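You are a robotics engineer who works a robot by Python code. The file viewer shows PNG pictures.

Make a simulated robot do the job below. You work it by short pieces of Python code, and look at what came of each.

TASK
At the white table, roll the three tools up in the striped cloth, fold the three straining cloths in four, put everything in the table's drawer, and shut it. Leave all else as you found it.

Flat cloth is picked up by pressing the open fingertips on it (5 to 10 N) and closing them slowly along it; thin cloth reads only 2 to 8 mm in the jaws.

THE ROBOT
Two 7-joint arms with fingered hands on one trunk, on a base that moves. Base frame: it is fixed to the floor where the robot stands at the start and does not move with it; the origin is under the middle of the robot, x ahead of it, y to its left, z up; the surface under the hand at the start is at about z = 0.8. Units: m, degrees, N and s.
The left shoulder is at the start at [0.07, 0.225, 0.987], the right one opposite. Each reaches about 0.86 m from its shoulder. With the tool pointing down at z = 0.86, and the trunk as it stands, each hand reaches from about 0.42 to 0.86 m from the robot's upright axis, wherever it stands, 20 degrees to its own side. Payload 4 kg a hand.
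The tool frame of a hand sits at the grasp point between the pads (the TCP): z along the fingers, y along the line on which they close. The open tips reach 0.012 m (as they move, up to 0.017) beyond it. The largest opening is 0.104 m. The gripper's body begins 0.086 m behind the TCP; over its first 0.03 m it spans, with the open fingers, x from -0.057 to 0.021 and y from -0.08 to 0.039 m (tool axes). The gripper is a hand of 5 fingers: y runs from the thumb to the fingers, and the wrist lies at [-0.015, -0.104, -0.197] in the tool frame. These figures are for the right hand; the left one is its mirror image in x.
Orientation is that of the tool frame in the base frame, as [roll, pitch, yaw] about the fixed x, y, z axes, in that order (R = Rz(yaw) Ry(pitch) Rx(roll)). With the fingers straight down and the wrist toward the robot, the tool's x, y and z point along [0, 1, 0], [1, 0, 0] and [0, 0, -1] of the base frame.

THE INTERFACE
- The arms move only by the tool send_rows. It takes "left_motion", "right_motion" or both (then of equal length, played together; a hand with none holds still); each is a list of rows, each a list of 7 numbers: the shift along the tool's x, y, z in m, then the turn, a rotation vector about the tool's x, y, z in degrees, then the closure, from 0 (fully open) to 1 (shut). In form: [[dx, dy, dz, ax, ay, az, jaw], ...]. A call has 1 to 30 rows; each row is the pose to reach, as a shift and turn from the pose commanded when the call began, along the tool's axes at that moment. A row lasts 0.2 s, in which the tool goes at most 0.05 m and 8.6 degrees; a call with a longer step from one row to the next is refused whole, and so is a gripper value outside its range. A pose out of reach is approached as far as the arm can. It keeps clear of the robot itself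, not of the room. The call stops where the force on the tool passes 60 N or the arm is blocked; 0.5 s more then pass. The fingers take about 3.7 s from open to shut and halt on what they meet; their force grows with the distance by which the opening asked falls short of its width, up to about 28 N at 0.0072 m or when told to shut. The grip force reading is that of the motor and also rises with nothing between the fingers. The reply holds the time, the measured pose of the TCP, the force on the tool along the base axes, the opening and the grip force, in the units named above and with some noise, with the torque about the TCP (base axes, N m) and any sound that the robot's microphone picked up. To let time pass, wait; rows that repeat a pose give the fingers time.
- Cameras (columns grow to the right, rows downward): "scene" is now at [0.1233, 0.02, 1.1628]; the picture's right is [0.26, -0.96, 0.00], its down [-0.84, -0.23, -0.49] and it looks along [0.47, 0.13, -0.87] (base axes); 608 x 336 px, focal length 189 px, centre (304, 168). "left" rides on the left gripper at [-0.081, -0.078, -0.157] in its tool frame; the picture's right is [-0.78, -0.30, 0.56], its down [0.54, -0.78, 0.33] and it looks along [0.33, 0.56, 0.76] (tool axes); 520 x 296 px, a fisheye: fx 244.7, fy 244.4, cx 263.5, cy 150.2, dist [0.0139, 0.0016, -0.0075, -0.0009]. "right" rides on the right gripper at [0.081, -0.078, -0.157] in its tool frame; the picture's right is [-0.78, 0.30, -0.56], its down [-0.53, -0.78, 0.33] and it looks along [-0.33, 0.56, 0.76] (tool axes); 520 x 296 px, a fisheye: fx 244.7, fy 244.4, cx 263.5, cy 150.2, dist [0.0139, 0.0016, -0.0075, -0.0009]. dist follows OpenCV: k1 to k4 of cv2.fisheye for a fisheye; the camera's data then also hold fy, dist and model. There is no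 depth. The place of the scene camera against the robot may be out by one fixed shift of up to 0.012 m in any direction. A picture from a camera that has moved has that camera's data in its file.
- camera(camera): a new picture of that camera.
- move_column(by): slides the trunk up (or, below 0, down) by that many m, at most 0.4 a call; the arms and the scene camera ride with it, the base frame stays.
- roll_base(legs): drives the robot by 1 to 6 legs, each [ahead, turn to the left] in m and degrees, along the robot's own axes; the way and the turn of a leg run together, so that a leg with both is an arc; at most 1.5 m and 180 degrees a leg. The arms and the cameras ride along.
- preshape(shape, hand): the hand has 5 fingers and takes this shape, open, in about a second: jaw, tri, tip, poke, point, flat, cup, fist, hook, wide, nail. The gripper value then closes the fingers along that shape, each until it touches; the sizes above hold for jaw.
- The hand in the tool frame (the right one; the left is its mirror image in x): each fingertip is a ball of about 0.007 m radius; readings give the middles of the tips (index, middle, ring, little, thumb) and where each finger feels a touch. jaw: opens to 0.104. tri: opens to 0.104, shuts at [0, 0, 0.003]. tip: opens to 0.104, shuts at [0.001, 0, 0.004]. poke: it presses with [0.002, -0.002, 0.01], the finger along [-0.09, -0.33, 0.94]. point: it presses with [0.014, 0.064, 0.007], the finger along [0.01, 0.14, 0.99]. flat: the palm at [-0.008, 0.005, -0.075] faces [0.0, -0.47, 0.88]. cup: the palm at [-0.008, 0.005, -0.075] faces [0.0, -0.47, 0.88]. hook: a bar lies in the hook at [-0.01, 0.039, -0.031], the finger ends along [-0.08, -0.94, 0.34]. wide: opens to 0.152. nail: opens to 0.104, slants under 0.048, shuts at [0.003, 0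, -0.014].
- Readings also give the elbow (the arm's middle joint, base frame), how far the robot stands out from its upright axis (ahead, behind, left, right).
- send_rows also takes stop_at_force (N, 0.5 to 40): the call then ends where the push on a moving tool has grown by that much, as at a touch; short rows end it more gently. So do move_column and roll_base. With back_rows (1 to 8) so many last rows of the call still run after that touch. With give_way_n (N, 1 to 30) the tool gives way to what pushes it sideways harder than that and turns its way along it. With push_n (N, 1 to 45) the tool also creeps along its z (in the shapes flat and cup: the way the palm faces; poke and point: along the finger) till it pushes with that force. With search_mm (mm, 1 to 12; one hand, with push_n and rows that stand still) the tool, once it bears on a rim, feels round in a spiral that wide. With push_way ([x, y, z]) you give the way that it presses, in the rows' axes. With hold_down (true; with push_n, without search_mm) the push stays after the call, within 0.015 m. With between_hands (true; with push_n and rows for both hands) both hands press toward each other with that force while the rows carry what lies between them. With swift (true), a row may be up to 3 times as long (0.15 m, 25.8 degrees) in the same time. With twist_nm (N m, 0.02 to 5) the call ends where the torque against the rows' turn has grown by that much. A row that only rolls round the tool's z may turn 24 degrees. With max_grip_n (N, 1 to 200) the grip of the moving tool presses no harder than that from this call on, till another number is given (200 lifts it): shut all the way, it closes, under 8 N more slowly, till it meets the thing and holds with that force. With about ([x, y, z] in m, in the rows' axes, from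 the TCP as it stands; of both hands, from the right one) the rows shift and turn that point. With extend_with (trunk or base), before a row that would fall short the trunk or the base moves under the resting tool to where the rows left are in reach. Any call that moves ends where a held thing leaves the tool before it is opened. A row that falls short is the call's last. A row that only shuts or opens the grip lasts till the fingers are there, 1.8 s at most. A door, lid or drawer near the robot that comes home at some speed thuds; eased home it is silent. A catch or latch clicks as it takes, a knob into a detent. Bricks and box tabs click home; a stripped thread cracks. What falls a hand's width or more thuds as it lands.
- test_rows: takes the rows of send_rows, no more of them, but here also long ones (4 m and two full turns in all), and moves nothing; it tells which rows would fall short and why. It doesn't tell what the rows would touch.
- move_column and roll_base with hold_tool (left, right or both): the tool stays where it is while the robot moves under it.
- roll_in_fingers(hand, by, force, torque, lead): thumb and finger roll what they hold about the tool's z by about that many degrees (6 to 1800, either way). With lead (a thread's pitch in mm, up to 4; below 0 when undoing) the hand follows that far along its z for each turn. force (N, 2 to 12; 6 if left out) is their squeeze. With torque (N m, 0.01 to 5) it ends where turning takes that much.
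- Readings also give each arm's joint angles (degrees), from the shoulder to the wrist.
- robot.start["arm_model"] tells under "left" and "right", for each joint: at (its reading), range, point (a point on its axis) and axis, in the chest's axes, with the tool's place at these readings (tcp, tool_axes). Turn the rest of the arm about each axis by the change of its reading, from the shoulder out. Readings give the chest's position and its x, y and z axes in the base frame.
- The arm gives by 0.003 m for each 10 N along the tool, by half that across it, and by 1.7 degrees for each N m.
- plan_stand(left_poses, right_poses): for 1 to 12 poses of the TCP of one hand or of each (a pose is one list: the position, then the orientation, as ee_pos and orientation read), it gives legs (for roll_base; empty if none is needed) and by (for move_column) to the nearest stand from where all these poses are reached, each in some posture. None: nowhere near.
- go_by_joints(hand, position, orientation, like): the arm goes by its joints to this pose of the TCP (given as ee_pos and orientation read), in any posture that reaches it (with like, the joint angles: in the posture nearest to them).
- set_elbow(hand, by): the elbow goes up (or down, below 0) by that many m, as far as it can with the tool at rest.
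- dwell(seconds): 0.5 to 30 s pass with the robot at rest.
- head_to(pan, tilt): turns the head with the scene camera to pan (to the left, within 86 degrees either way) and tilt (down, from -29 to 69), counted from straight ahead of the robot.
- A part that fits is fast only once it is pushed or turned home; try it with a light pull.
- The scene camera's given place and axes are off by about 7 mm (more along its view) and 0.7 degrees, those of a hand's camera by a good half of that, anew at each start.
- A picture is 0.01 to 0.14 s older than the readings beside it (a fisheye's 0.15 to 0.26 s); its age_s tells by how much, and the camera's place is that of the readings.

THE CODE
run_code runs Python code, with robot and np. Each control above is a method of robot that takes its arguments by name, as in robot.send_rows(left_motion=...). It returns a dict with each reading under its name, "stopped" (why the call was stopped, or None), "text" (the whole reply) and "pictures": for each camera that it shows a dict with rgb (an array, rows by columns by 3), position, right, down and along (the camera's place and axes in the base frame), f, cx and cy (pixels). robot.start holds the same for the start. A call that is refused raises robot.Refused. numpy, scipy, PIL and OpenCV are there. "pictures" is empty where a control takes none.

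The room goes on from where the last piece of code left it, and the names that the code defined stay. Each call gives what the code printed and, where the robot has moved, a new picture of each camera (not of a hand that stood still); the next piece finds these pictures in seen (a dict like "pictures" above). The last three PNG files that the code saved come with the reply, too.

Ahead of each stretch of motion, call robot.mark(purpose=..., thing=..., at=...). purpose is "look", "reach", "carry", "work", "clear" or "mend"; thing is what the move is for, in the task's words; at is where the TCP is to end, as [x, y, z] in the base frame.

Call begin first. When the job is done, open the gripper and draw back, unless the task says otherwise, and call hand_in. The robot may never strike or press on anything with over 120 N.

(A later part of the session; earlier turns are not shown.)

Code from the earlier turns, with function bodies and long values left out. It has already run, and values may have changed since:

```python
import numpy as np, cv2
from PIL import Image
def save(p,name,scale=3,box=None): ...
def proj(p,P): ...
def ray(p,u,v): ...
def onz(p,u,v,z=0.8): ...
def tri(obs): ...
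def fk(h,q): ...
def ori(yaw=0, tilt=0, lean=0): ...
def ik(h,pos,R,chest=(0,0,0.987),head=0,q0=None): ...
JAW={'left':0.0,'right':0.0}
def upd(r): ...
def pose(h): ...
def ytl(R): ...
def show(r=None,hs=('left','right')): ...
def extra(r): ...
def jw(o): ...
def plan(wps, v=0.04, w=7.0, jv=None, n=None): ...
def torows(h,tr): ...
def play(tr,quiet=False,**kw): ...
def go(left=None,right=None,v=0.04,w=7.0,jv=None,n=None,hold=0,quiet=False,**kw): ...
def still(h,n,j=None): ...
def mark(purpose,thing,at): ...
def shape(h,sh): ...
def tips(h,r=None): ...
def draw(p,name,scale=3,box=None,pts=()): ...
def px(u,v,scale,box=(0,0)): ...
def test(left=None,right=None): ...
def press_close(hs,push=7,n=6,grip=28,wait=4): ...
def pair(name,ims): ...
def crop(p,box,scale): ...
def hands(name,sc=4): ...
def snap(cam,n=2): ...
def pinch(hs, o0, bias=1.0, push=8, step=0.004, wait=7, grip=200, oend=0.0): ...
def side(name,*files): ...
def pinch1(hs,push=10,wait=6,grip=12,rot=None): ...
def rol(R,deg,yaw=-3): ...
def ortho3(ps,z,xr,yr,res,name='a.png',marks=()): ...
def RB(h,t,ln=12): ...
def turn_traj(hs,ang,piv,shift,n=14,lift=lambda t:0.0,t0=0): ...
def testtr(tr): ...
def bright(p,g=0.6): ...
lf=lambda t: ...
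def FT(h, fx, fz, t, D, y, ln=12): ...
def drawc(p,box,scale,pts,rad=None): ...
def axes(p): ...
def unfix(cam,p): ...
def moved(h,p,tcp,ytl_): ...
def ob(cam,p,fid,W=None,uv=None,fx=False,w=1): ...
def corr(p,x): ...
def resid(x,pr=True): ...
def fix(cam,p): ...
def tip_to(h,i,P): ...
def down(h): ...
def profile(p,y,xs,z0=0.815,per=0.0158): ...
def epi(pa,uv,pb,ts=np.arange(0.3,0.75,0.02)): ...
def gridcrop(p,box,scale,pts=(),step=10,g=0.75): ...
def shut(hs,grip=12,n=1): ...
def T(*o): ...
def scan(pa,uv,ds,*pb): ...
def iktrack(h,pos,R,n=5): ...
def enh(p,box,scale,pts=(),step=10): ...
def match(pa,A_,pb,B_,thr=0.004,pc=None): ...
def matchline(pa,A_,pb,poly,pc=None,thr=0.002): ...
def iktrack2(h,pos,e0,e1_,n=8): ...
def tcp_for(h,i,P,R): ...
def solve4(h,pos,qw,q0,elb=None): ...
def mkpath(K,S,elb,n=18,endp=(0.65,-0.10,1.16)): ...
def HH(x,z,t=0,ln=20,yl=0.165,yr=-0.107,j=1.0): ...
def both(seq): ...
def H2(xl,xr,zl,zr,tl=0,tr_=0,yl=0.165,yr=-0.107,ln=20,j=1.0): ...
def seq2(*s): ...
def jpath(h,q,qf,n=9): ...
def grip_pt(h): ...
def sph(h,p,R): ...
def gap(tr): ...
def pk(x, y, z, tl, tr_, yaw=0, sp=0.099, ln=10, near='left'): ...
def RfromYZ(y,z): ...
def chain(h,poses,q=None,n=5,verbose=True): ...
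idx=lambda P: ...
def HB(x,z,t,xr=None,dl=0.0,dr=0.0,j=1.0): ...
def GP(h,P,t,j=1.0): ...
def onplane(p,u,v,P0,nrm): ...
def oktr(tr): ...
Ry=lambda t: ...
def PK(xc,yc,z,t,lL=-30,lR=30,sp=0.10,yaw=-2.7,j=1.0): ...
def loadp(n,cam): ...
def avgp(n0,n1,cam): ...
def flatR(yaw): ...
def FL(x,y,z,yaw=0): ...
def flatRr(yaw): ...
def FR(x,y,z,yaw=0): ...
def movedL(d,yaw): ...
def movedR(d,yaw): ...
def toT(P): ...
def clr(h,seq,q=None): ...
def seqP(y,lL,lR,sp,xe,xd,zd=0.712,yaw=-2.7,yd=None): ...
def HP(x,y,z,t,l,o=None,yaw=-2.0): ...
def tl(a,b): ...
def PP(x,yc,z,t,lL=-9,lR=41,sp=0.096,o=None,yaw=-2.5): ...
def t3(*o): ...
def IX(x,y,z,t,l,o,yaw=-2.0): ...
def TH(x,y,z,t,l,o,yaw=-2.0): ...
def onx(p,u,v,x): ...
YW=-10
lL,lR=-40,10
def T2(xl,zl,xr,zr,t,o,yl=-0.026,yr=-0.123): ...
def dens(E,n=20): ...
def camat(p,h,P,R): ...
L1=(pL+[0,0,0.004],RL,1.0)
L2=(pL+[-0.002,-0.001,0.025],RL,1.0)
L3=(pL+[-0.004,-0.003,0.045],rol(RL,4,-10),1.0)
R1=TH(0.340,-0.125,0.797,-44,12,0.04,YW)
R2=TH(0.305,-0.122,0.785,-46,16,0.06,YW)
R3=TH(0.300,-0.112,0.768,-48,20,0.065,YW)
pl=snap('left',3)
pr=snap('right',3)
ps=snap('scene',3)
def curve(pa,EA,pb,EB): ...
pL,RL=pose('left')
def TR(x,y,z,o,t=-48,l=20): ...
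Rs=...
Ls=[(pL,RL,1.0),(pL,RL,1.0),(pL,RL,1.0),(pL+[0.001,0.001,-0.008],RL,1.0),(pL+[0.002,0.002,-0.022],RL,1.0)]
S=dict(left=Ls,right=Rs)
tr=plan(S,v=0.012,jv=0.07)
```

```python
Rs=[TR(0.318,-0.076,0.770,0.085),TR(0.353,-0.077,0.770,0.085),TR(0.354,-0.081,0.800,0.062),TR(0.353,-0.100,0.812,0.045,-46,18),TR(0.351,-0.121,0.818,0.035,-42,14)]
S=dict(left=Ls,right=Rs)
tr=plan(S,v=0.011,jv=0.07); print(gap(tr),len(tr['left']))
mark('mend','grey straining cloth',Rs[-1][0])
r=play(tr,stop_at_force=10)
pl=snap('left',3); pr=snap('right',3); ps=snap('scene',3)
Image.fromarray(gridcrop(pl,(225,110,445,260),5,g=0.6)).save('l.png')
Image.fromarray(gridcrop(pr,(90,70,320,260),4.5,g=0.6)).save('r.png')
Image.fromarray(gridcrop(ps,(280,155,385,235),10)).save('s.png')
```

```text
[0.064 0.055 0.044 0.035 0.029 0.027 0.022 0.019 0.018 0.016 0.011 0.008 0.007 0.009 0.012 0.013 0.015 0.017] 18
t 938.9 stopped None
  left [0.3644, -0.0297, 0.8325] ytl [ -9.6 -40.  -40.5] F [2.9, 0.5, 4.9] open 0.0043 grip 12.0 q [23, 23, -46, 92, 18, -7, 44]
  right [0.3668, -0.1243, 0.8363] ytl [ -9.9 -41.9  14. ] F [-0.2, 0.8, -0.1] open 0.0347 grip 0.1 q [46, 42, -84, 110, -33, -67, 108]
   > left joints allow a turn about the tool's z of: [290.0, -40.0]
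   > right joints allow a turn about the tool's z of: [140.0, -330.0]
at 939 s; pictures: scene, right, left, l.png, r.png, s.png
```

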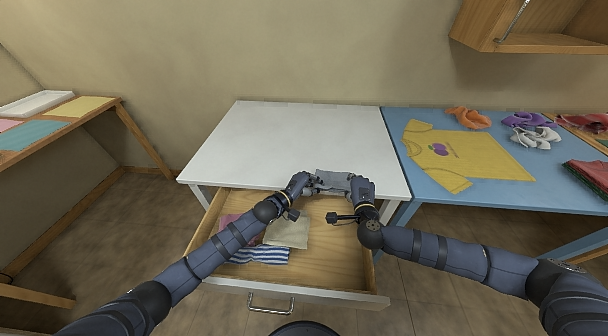

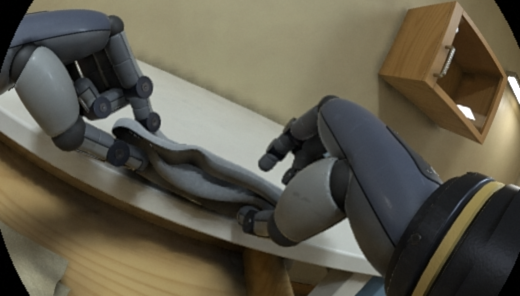

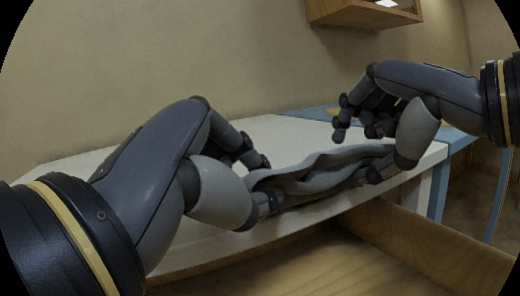

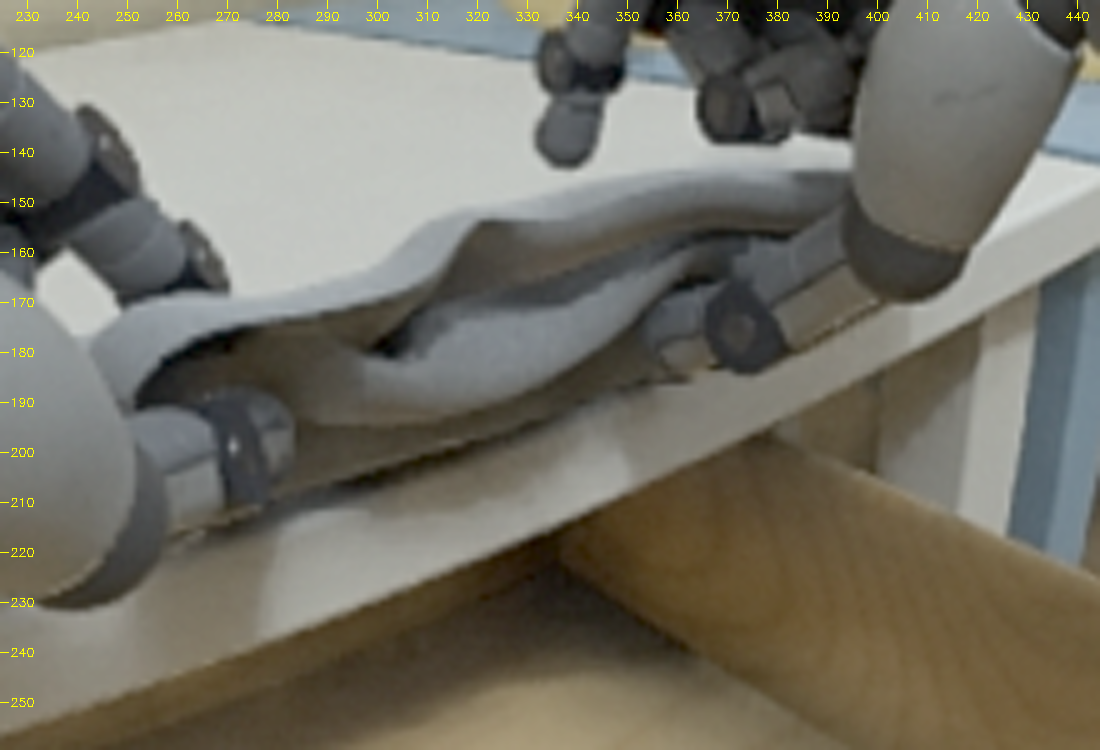

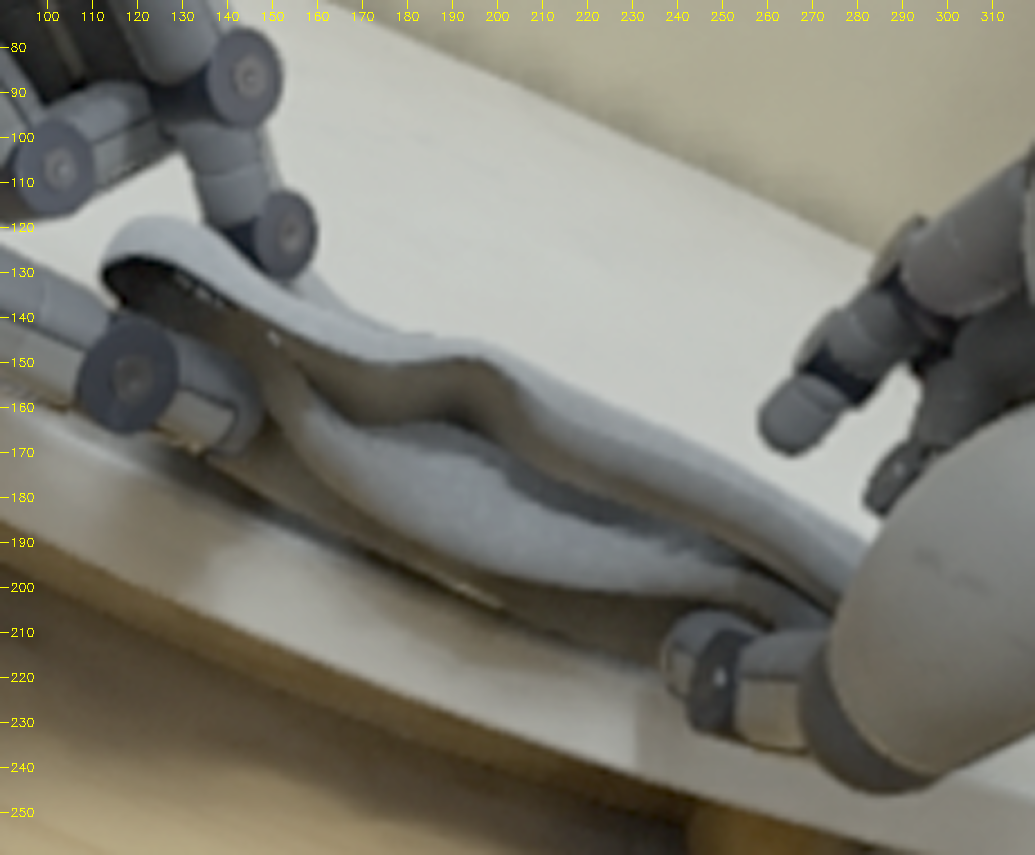

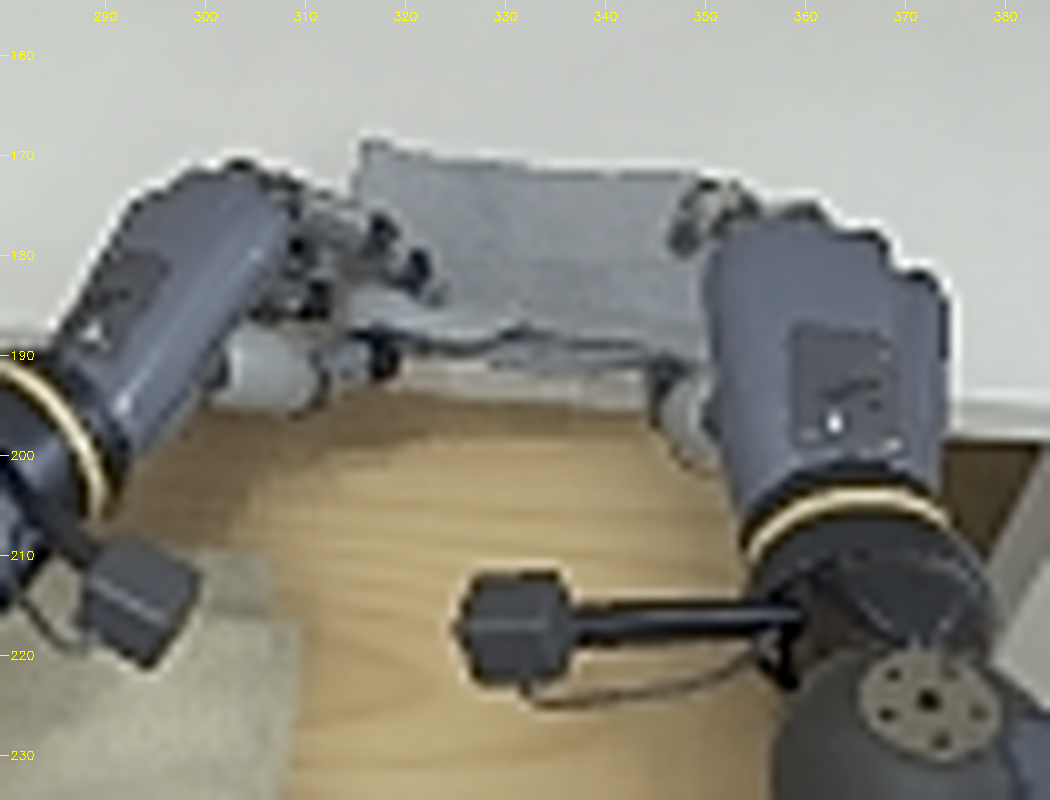

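```python
pL,RL=pose('left')
tr=plan(dict(left=[(pL+[0,0,-0.002],RL,1.0)],right=[TR(0.353,-0.122,0.820,0.010,-41,12)]),v=0.008,jv=0.07); print(gap(tr),len(tr['left']))
r=play(tr)
r=shut(['left','right'],12,2); JAW['left']=JAW['right']=1.0
pl=snap('left',3); pr=snap('right',3); ps=snap('scene',3)
Image.fromarray(gridcrop(pl,(225,110,445,260),5,g=0.6)).save('l.png')
Image.fromarray(gridcrop(pr,(90,70,320,260),4.5,g=0.6)).save('r.png')
Image.fromarray(gridcrop(ps,(280,155,385,235),10)).save('s.png')
```

```text
[0.017 0.015 0.013 0.012 0.011] 5
t 940.4 stopped None
  left [0.3646, -0.0297, 0.8316] ytl [ -9.6 -40.1 -40.4] F [2.7, 0.1, 2.4] open 0.0043 grip 11.7 q [23, 23, -46, 92, 18, -7, 44]
  right [0.3602, -0.1239, 0.8301] ytl [-10.  -40.8  12.1] F [0.5, -0.6, -0.4] open 0.0139 grip 7.8 q [45, 41, -84, 110, -32, -70, 106]
   > left joints allow a turn about the tool's z of: [290.0, -40.0]
   > right joints allow a turn about the tool's z of: [130.0, -330.0]
t 941.4 stopped None
  left [0.3646, -0.0296, 0.8316] ytl [ -9.6 -40.1 -40.4] F [2.7, 0.2, 2.4] open 0.0043 grip 12.2 q [23, 23, -46, 92, 18, -7, 44]
  right [0.3603, -0.124, 0.8302] ytl [-10.  -40.8  12.1] F [0.4, -0.6, -0.4] open 0.0059 grip 11.8 q [45, 41, -84, 110, -32, -70, 106]
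   > left joints allow a turn about the tool's z of: [290.0, -40.0]
   > right joints allow a turn about the tool's z of: [130.0, -330.0]
left [-0.004  0.005  0.004] [-0.002 -0.01   0.002] 0.0153
right [0.002 0.005 0.003] [ 0.001 -0.008  0.003] 0.0138
at 942 s; pictures: scene, right, l.png, r.png, s.png
```

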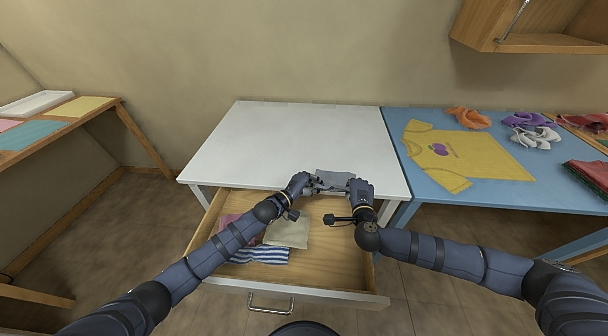

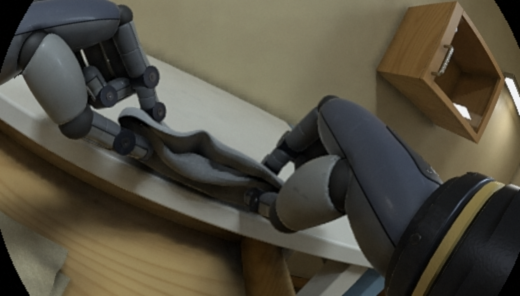

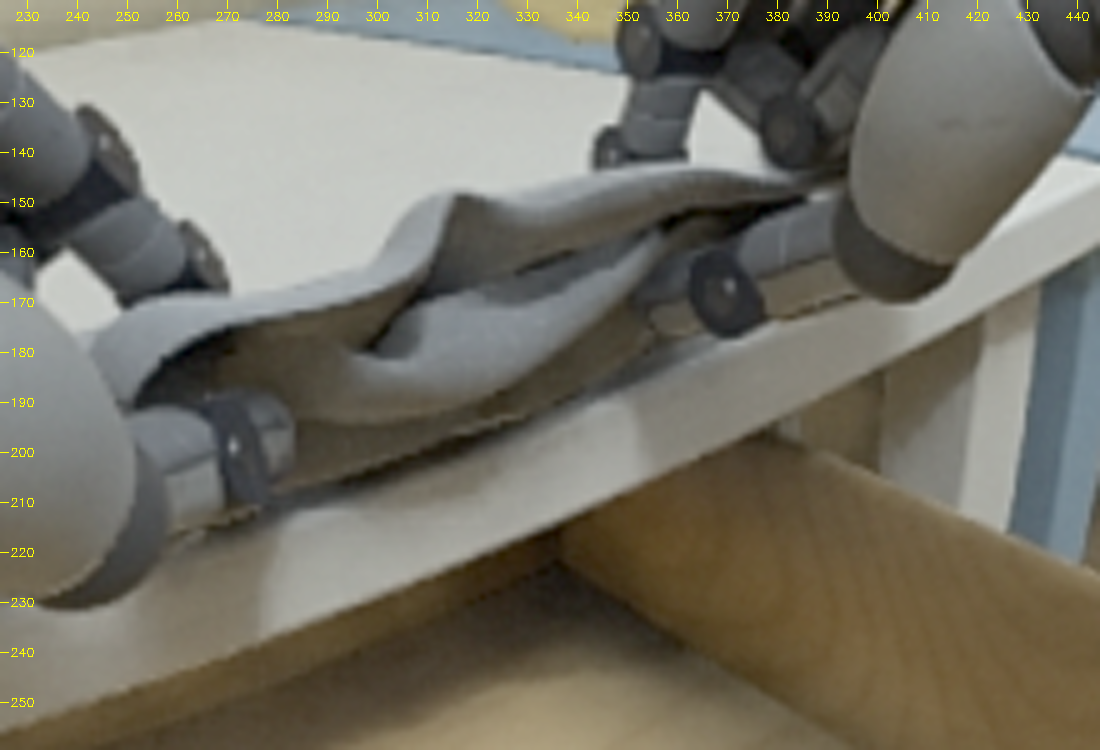

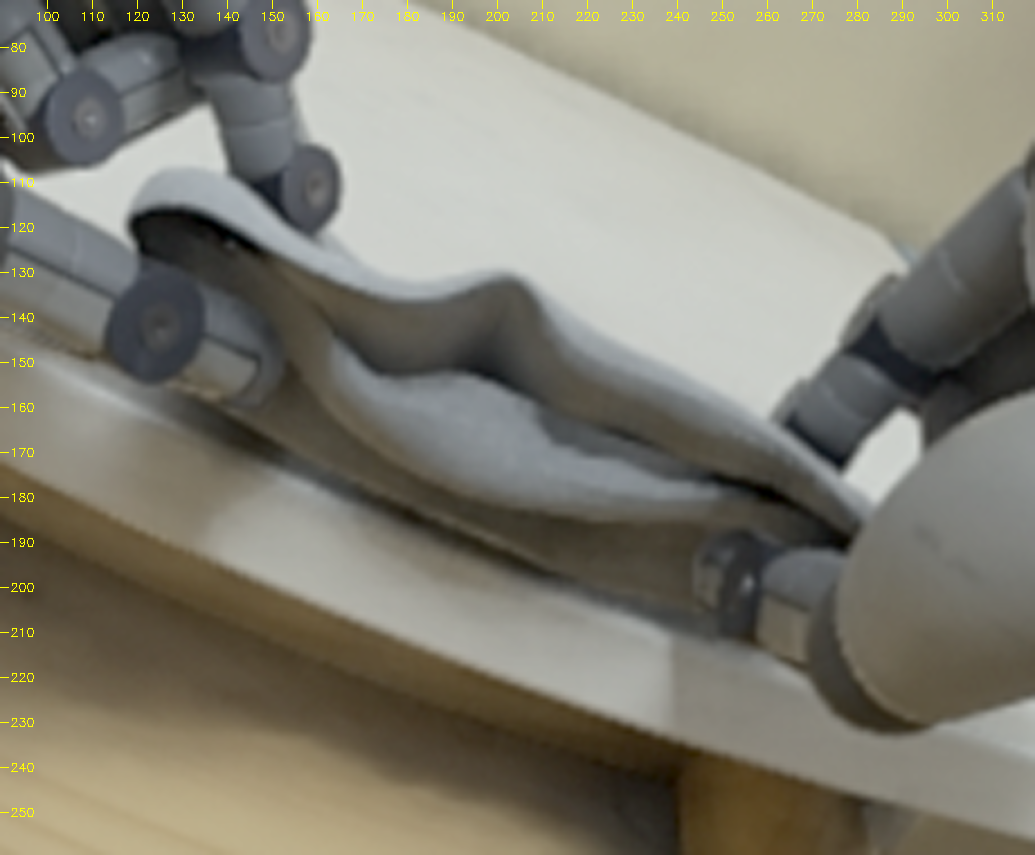

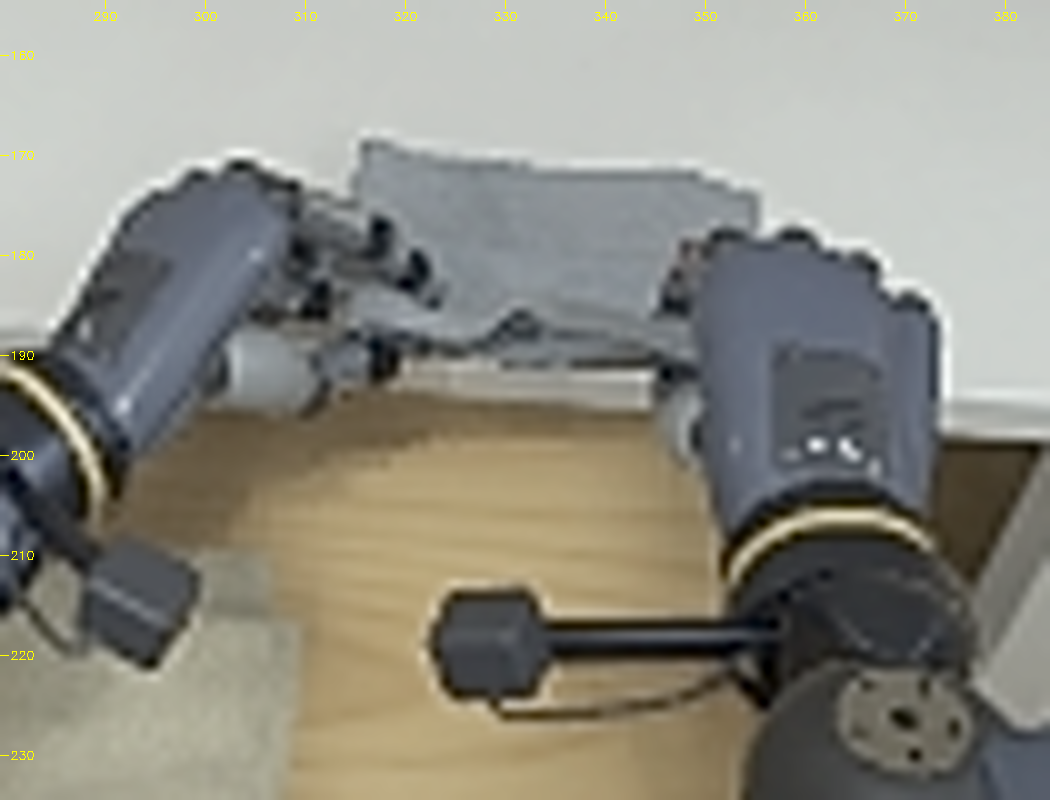

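```python
SPC=0.096
C=[PP(0.362,-0.077,0.875,-30,lL,12,0.094,None,-5),PP(0.35,-0.075,0.945,-10,lL,11,SPC,None,-3),PP(0.325,-0.072,0.945,-3,lL,10,SPC,None,-2.7),PP(0.338,-0.069,0.895,0,lL,10,SPC,None,-2.7),PP(0.342,-0.068,0.85,0,lL,10,SPC,None,-2.7)]
S=seq2(*C)
tr=plan(S,v=0.022,w=5); print(gap(tr),len(tr['left']))
mark('carry','grey straining cloth',[0.21,-0.068,0.715])
r=play(tr)
pl=snap('left',3); pr=snap('right',3); ps=snap('scene',3)
save(pl,'l.png',2); save(pr,'r.png',2)
Image.fromarray(gridcrop(ps,(260,150,385,260),8)).save('s.png')
```

```text
[0.012 0.014 0.016 0.018 0.018 0.017 0.016 0.016 0.013 0.012 0.012 0.012 0.012 0.012 0.012] 15
t 945.4 stopped None
  left [0.344, -0.0174, 0.8525] ytl [ -2.8   0.  -40.1] F [0.5, -0.2, 2.8] open 0.0043 grip 11.5 q [31, 20, -39, 101, 35, -59, 56]
  right [0.3394, -0.1167, 0.853] ytl [-2.7 -0.3  9.9] F [0.8, 1.2, 1.8] open 0.0069 grip 12.0 q [64, 42, -78, 110, 37, -69, 77]
   > left joints allow a turn about the tool's z of: [180.0, -140.0]
   > right joints allow a turn about the tool's z of: [120.0, -210.0]
at 946 s; pictures: scene, right, left, l.png, r.png, s.png
```

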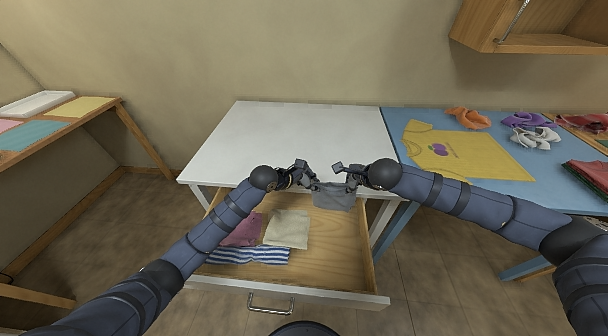

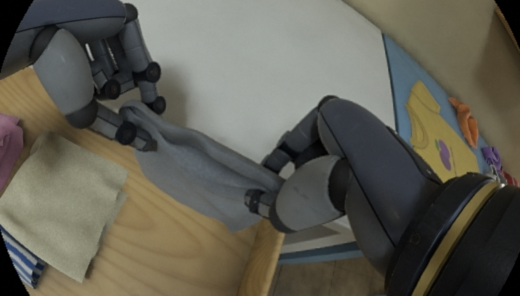

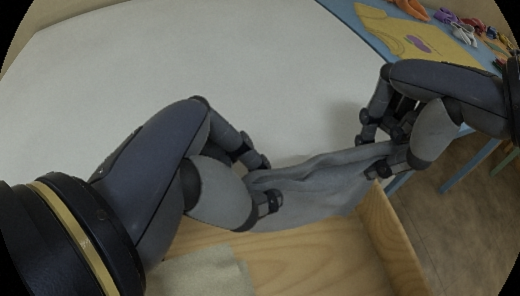

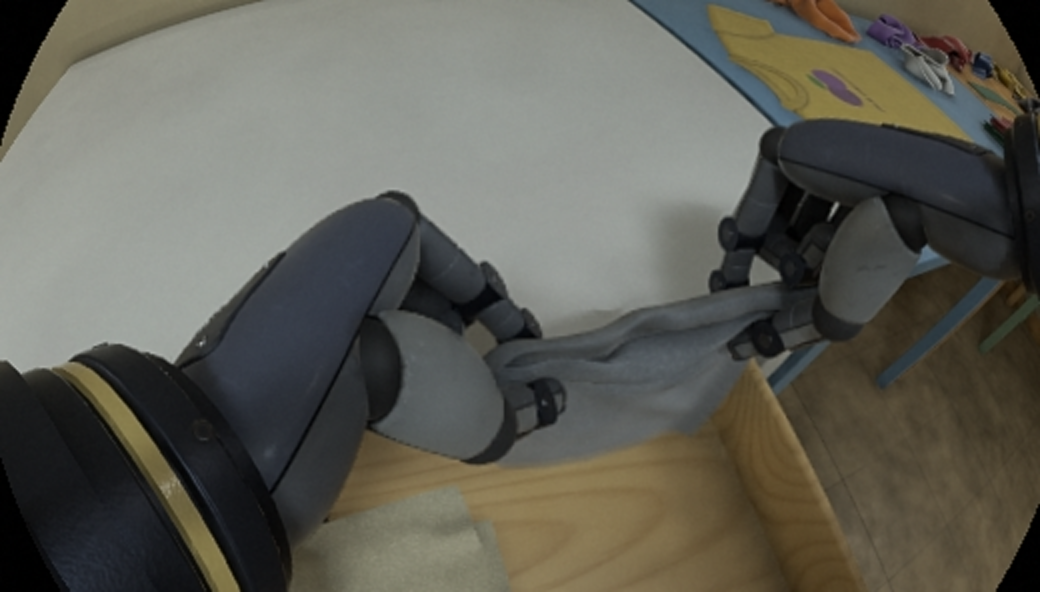

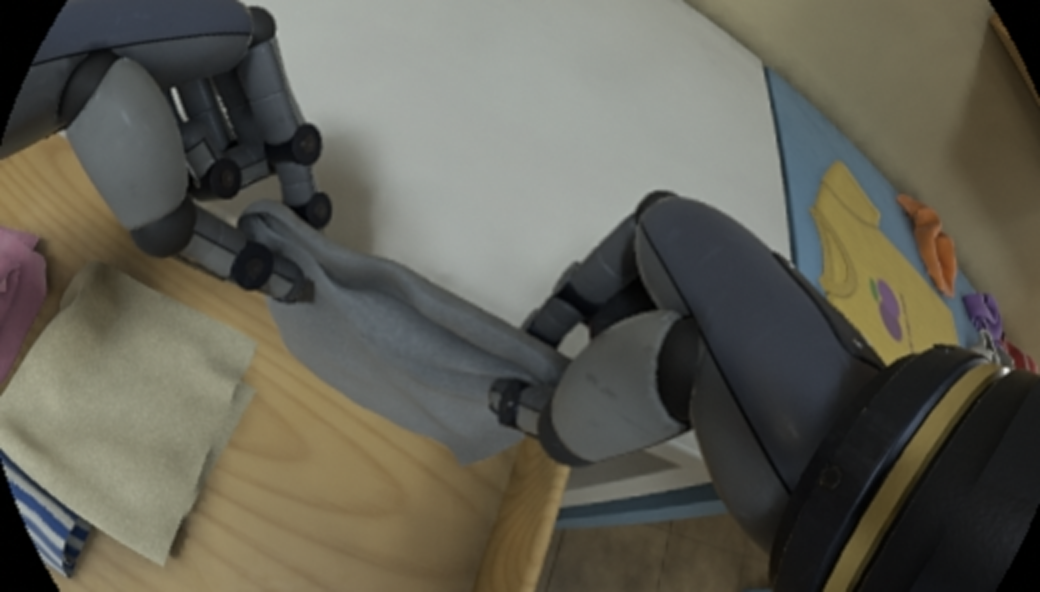

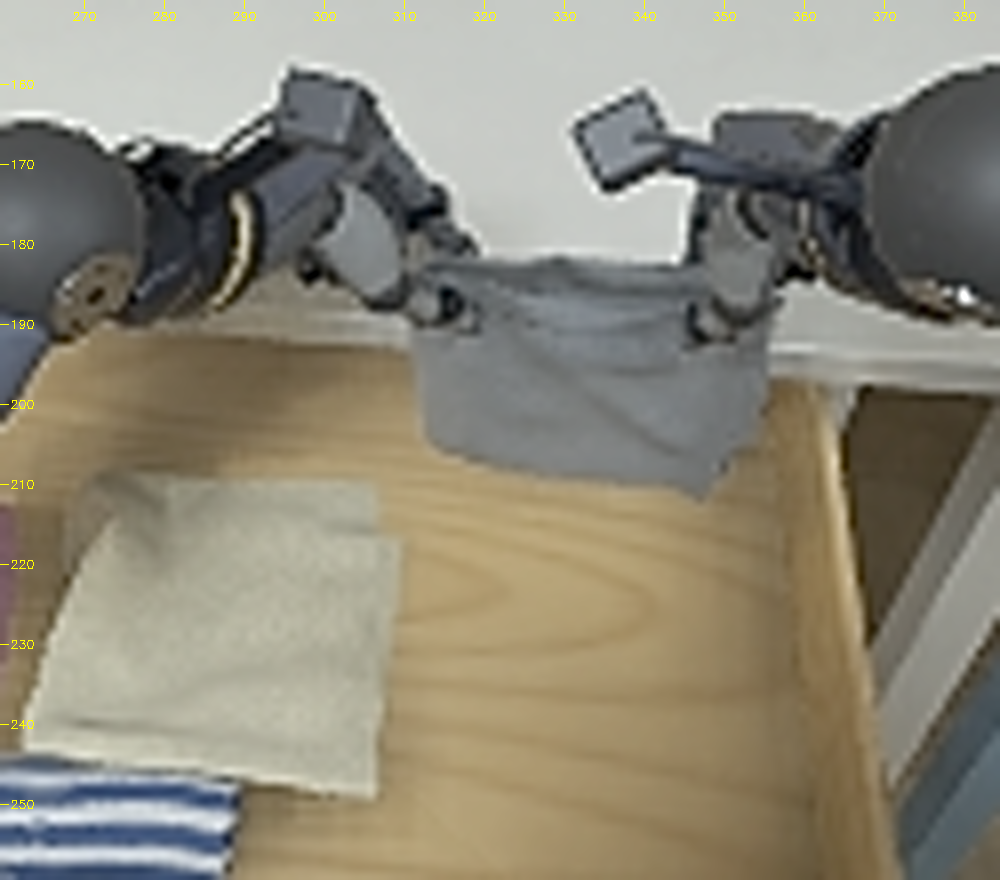

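```python
print(t3((ps,347.5,212),(pr,232,231)), t3((ps,347.5,212),(pr,232,231),(pl,343,216)))
print([onx(ps,u,v,0.35).round(3) for u,v in [(313,205),(322,208),(335,210),(347.5,212),(354,204),(356,195)]])
print([onz(ps,u,v,0.69).round(3) for u,v in [(306.5,249),(309.5,217),(306.5,210)]])
Lay=[PP(0.335,-0.068,0.815,0,lL,10,SPC,None,-2.7),PP(0.312,-0.069,0.79,-4,lL,10,SPC,None,-2.7),PP(0.265,-0.070,0.75,-10,lL,9,SPC,None,-2.7),PP(0.213,-0.069,0.711,-12,lL,9,SPC,None,-2.7)]
S=seq2(*Lay)
for h in S: clr(h,S[h])
print(gap(S))
```

```text
(array([ 0.328, -0.14 ,  0.726]), array([0.001, 0.001])) (array([ 0.331, -0.141,  0.719]), array([0.003, 0.001, 0.003]))
[array([ 0.35 , -0.008,  0.731]), array([ 0.35 , -0.045,  0.713]), array([ 0.35 , -0.098,  0.702]), array([ 0.35 , -0.149,  0.692]), array([ 0.35 , -0.165,  0.75 ]), array([ 0.35 , -0.161,  0.807])]
[array([0.194, 0.01 , 0.69 ]), array([0.32 , 0.004, 0.69 ]), array([0.352, 0.017, 0.69 ])]
l [ 0.337 -0.017  0.818] [ 28  20 -40  99  34 -55  54] err 0.0 wr [0.24 0.13 0.96] {'top': (0.02, 8)}
l [ 0.314 -0.018  0.793] [ 21  21 -41 102  27 -49  54] err 0.0 wr [0.21 0.13 0.93] {'top': (0.011, 8)}
l [ 0.267 -0.019  0.753] [  9  21 -41 105  16 -38  54] err 0.0 wr [0.15 0.12 0.87] {}
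l [ 0.215 -0.018  0.714] [ -2  21 -40 106   7 -30  54] err 0.0 wr [0.09 0.13 0.83] {'floor': (0.018, 12), 'front': (0.006, 2)}
r [ 0.333 -0.117  0.819] [ 61  42 -80 108  33 -67  79] err 0.0 wr [ 0.23 -0.16  1.01] {'top': (0.021, 11)}
r [ 0.309 -0.118  0.794] [ 56  44 -82 113  22 -66  85] err 0.0 wr [ 0.19 -0.16  0.98] {'top': (0.026, 6)}
r [ 0.262 -0.119  0.754] [ 46  46 -86 118   2 -67  94] err 0.0 wr [ 0.12 -0.16  0.93] {}
r [ 0.21  -0.118  0.715] [ 38  46 -89 120 -12 -69 100] err 0.0 wr [ 0.07 -0.16  0.88] {'floor': (0.019, 12), 'rwall': (0.01, 8)}
[0.012 0.012 0.009 0.009]
at 946 s; pictures: none, as the robot has not moved
```

```python
Lay=[PP(0.338,-0.068,0.815,0,lL,10,SPC,None,-2.7),PP(0.314,-0.069,0.79,-3,lL,10,SPC,None,-2.7),PP(0.265,-0.070,0.75,-8,lL,10,SPC,None,-2.7),PP(0.208,-0.068,0.711,-8,lL,10,SPC,None,-2.7)]
Rel=[PP(0.200,-0.068,0.711,-8,lL,10,SPC,0.02,-2.7),PP(0.172,-0.067,0.716,-6,lL,10,SPC,0.024,-2.7),PP(0.172,-0.065,0.76,-8,lL,10,SPC+0.004,0.024,-2.7)]
S=seq2(*Lay,*Rel)
for h in S: clr(h,S[h])
print(gap(S))
r=play(plan(seq2(*Lay),v=0.018,w=5),stop_at_force=10)
pl=snap('left',3); pr=snap('right',3); ps=snap('scene',3)
save(pl,'l.png',2); save(pr,'r.png',2)
Image.fromarray(gridcrop(ps,(260,180,385,290),8)).save('s.png')
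```

```text
l [ 0.34  -0.017  0.818] [ 28  19 -40  98  34 -55  54] err 0.0 wr [0.24 0.13 0.96] {'top': (0.018, 11)}
l [ 0.316 -0.018  0.793] [ 22  21 -41 101  28 -49  54] err 0.0 wr [0.21 0.12 0.93] {'top': (0.009, 8)}
l [ 0.267 -0.019  0.753] [ 10  22 -41 105  18 -40  55] err 0.0 wr [0.15 0.12 0.88] {}
l [ 0.21  -0.017  0.714] [  0  22 -41 108  10 -34  55] err 0.0 wr [0.09 0.13 0.84] {'floor': (0.019, 12), 'front': (0.016, 2)}
l [ 0.202 -0.017  0.714] [ -2  22 -41 109   9 -34  56] err 0.0 wr [0.09 0.13 0.84] {'floor': (0.017, 12), 'front': (0.014, 2)}
l [ 0.174 -0.016  0.719] [ -5  23 -40 113   8 -37  57] err 0.0 wr [0.06 0.13 0.85] {'floor': (0.023, 12), 'front': (0.007, 3)}
l [ 0.174 -0.012  0.763] [ -5  24 -39 121   8 -43  57] err 0.0 wr [0.06 0.13 0.89] {}
r [ 0.336 -0.117  0.819] [ 61  42 -80 108  34 -66  78] err 0.0 wr [ 0.23 -0.16  1.01] {'top': (0.018, 11)}
r [ 0.312 -0.118  0.794] [ 56  44 -82 112  24 -66  84] err 0.0 wr [ 0.2  -0.16  0.98] {'top': (0.024, 6)}
r [ 0.262 -0.119  0.754] [ 47  46 -85 118   5 -66  93] err 0.0 wr [ 0.13 -0.16  0.93] {}
r [ 0.205 -0.117  0.715] [ 39  47 -88 121  -6 -68  99] err 0.0 wr [ 0.07 -0.16  0.89] {'floor': (0.019, 12), 'rwall': (0.008, 8)}
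r [ 0.197 -0.117  0.715] [ 38  47 -89 122  -7 -69  99] err 0.0 wr [ 0.06 -0.16  0.89] {'floor': (0.018, 12), 'rwall': (0.008, 8)}
r [ 0.169 -0.116  0.72 ] [ 37  48 -90 126  -7 -72  99] err 0.0 wr [ 0.04 -0.16  0.9 ] {'floor': (0.023, 12), 'rwall': (0.01, 8), 'front': (0.029, 7)}
r [ 0.169 -0.116  0.764] [ 39  50 -88 133  -5 -77  97] err 0.0 wr [ 0.04 -0.16  0.94] {}
[0.012 0.012 0.012 0.012 0.012 0.012 0.016]
t 954.6 stopped None
  left [0.2096, -0.0169, 0.7143] ytl [ -2.5  -8.  -40. ] F [2.4, 0.1, 2.7] open 0.0043 grip 11.7 q [0, 22, -41, 108, 10, -34, 56]
  right [0.2043, -0.1158, 0.7161] ytl [-3.  -7.5 10.1] F [1.2, -0.8, 1.8] open 0.0069 grip 11.9 q [39, 46, -89, 121, -6, -68, 99]
   > left joints allow a turn about the tool's z of: [310.0, -50.0]
   > right joints allow a turn about the tool's z of: [70.0, -340.0]
at 955 s; pictures: scene, right, left, l.png, r.png, s.png
```

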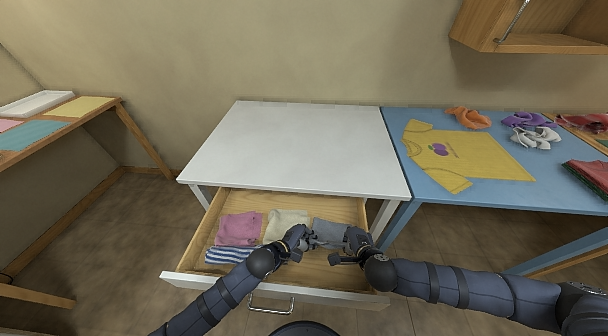

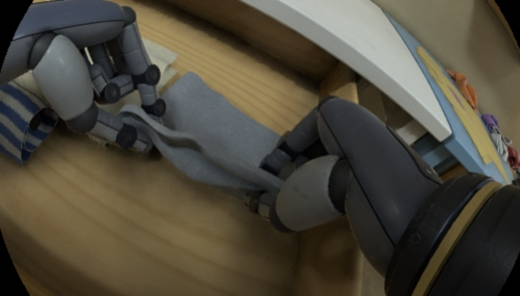

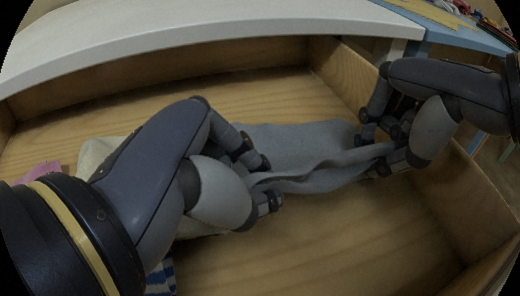

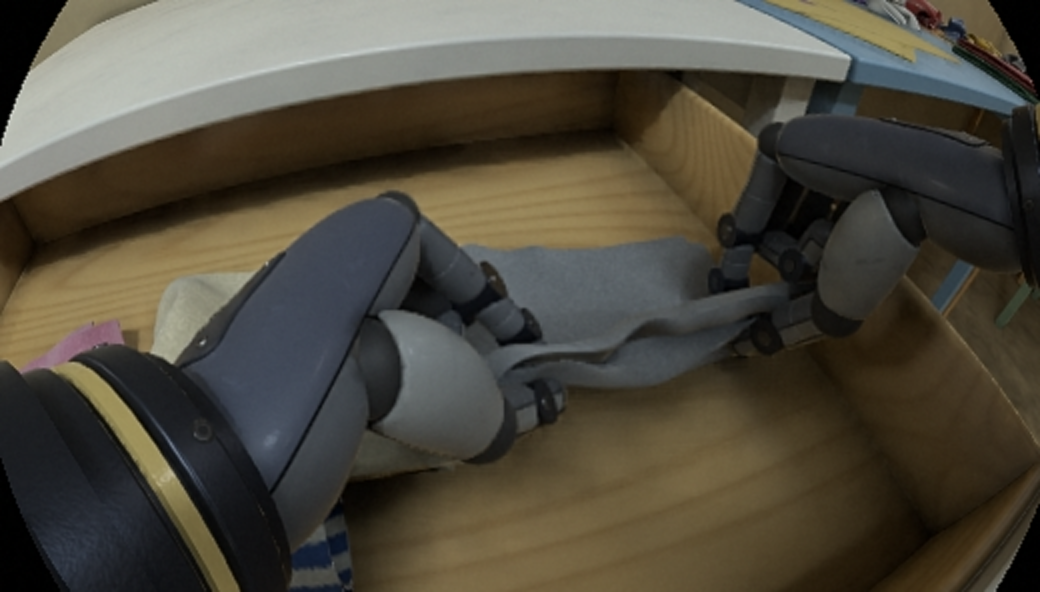

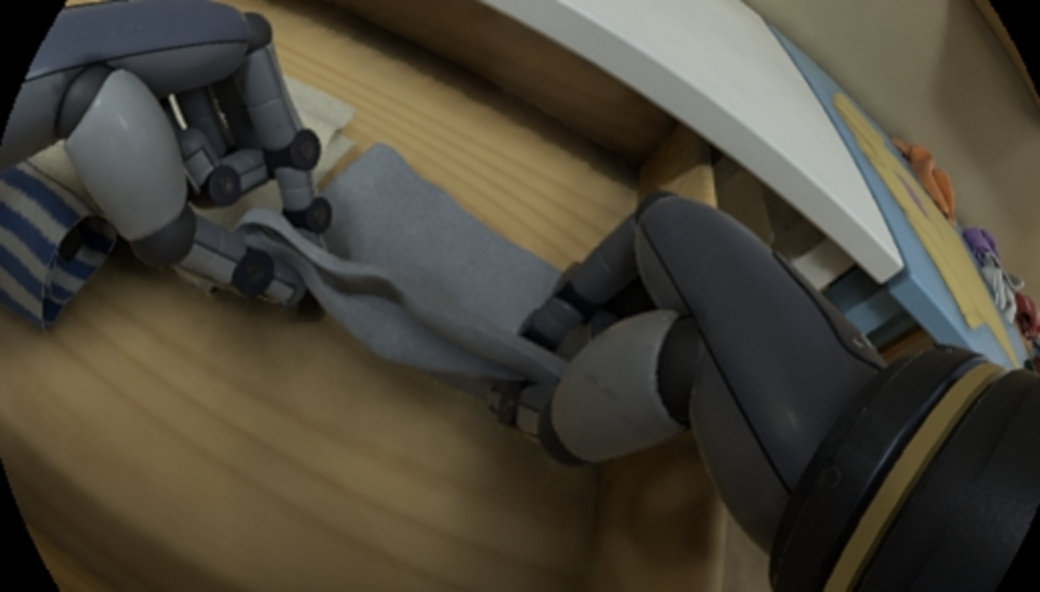

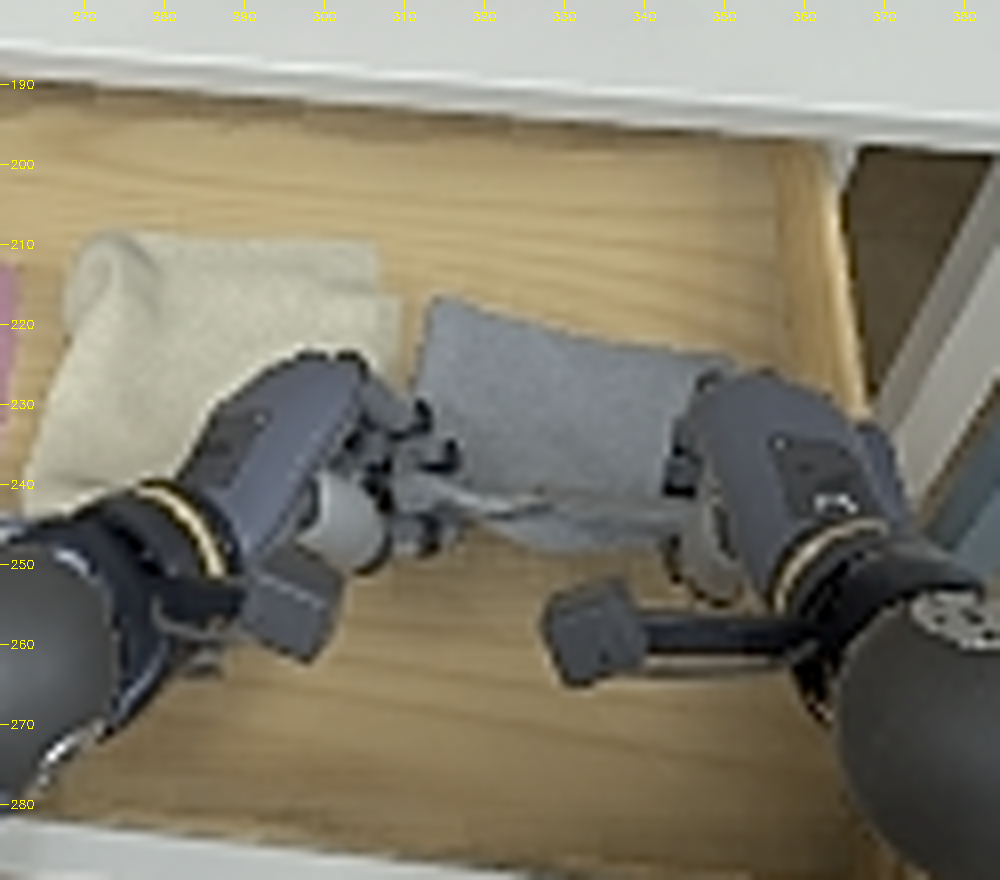

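```python
Rel=[PP(0.203,-0.068,0.711,-8,lL,10,SPC,0.02,-2.7),PP(0.174,-0.067,0.717,-4,lL,10,SPC,0.024,-2.7),PP(0.170,-0.065,0.745,-4,lL,10,SPC+0.004,0.024,-2.7),PP(0.185,-0.06,0.80,-10,-35,10,SPC+0.04,0.03,-2.7)]
S=seq2(*Rel)
for h in S: clr(h,S[h])
mark('clear','grey straining cloth',[0.185,-0.06,0.80])
tr=plan(S,v=0.012,w=5,jv=0.06); print(gap(tr))
r=play(tr,stop_at_force=10)
pl=snap('left',3); pr=snap('right',3); ps=snap('scene',3)
save(pl,'l.png',2); save(pr,'r.png',2)
Image.fromarray(gridcrop(ps,(190,180,385,290),6)).save('s.png')
```

```text
l [ 0.205 -0.017  0.714] [ -1  23 -41 108   9 -34  56] err 0.0 wr [0.09 0.13 0.84] {'floor': (0.017, 12), 'front': (0.015, 2)}
l [ 0.176 -0.016  0.72 ] [ -3  24 -41 113  10 -39  58] err 0.0 wr [0.07 0.13 0.85] {'floor': (0.024, 12), 'front': (0.013, 3)}
l [ 0.172 -0.012  0.748] [ -3  25 -40 119  10 -44  59] err 0.0 wr [0.06 0.13 0.88] {}
l [0.188 0.01  0.803] [ -1  27 -38 128   7 -53  58] err 0.0 wr [0.06 0.14 0.94] {}
r [ 0.2   -0.117  0.715] [ 39  47 -89 121  -7 -68  99] err 0.0 wr [ 0.07 -0.16  0.89] {'floor': (0.018, 12), 'rwall': (0.008, 8)}
r [ 0.171 -0.116  0.721] [ 38  48 -90 126  -3 -71  99] err 0.0 wr [ 0.05 -0.16  0.9 ] {'floor': (0.025, 12), 'rwall': (0.01, 8)}
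r [ 0.167 -0.116  0.749] [ 40  49 -89 131   0 -75  97] err 0.0 wr [ 0.05 -0.16  0.93] {}
r [ 0.181 -0.129  0.804] [ 43  53 -86 138  -1 -78  96] err 0.0 wr [ 0.04 -0.17  0.97] {}
[0.012 0.012 0.012 0.012 0.012 0.012 0.012 0.014 0.015 0.016 0.017 0.02  0.024 0.029 0.034 0.036]
t 960.7 stopped None
  left [0.1879, 0.0102, 0.803] ytl [ -3.  -10.  -35.1] F [2.5, 1.4, 1.2] open 0.0274 grip 0.1 q [-2, 26, -38, 128, 8, -52, 57]
  right [0.1808, -0.1288, 0.8039] ytl [ -2.5 -10.2  10. ] F [0.0, 0.4, -1.8] open 0.0294 grip 0.0 q [43, 53, -87, 138, -2, -78, 96]
   > left joints allow a turn about the tool's z of: [320.0, -60.0]
   > right joints allow a turn about the tool's z of: [40.0, -80.0]
at 961 s; pictures: scene, right, left, l.png, r.png, s.png
```

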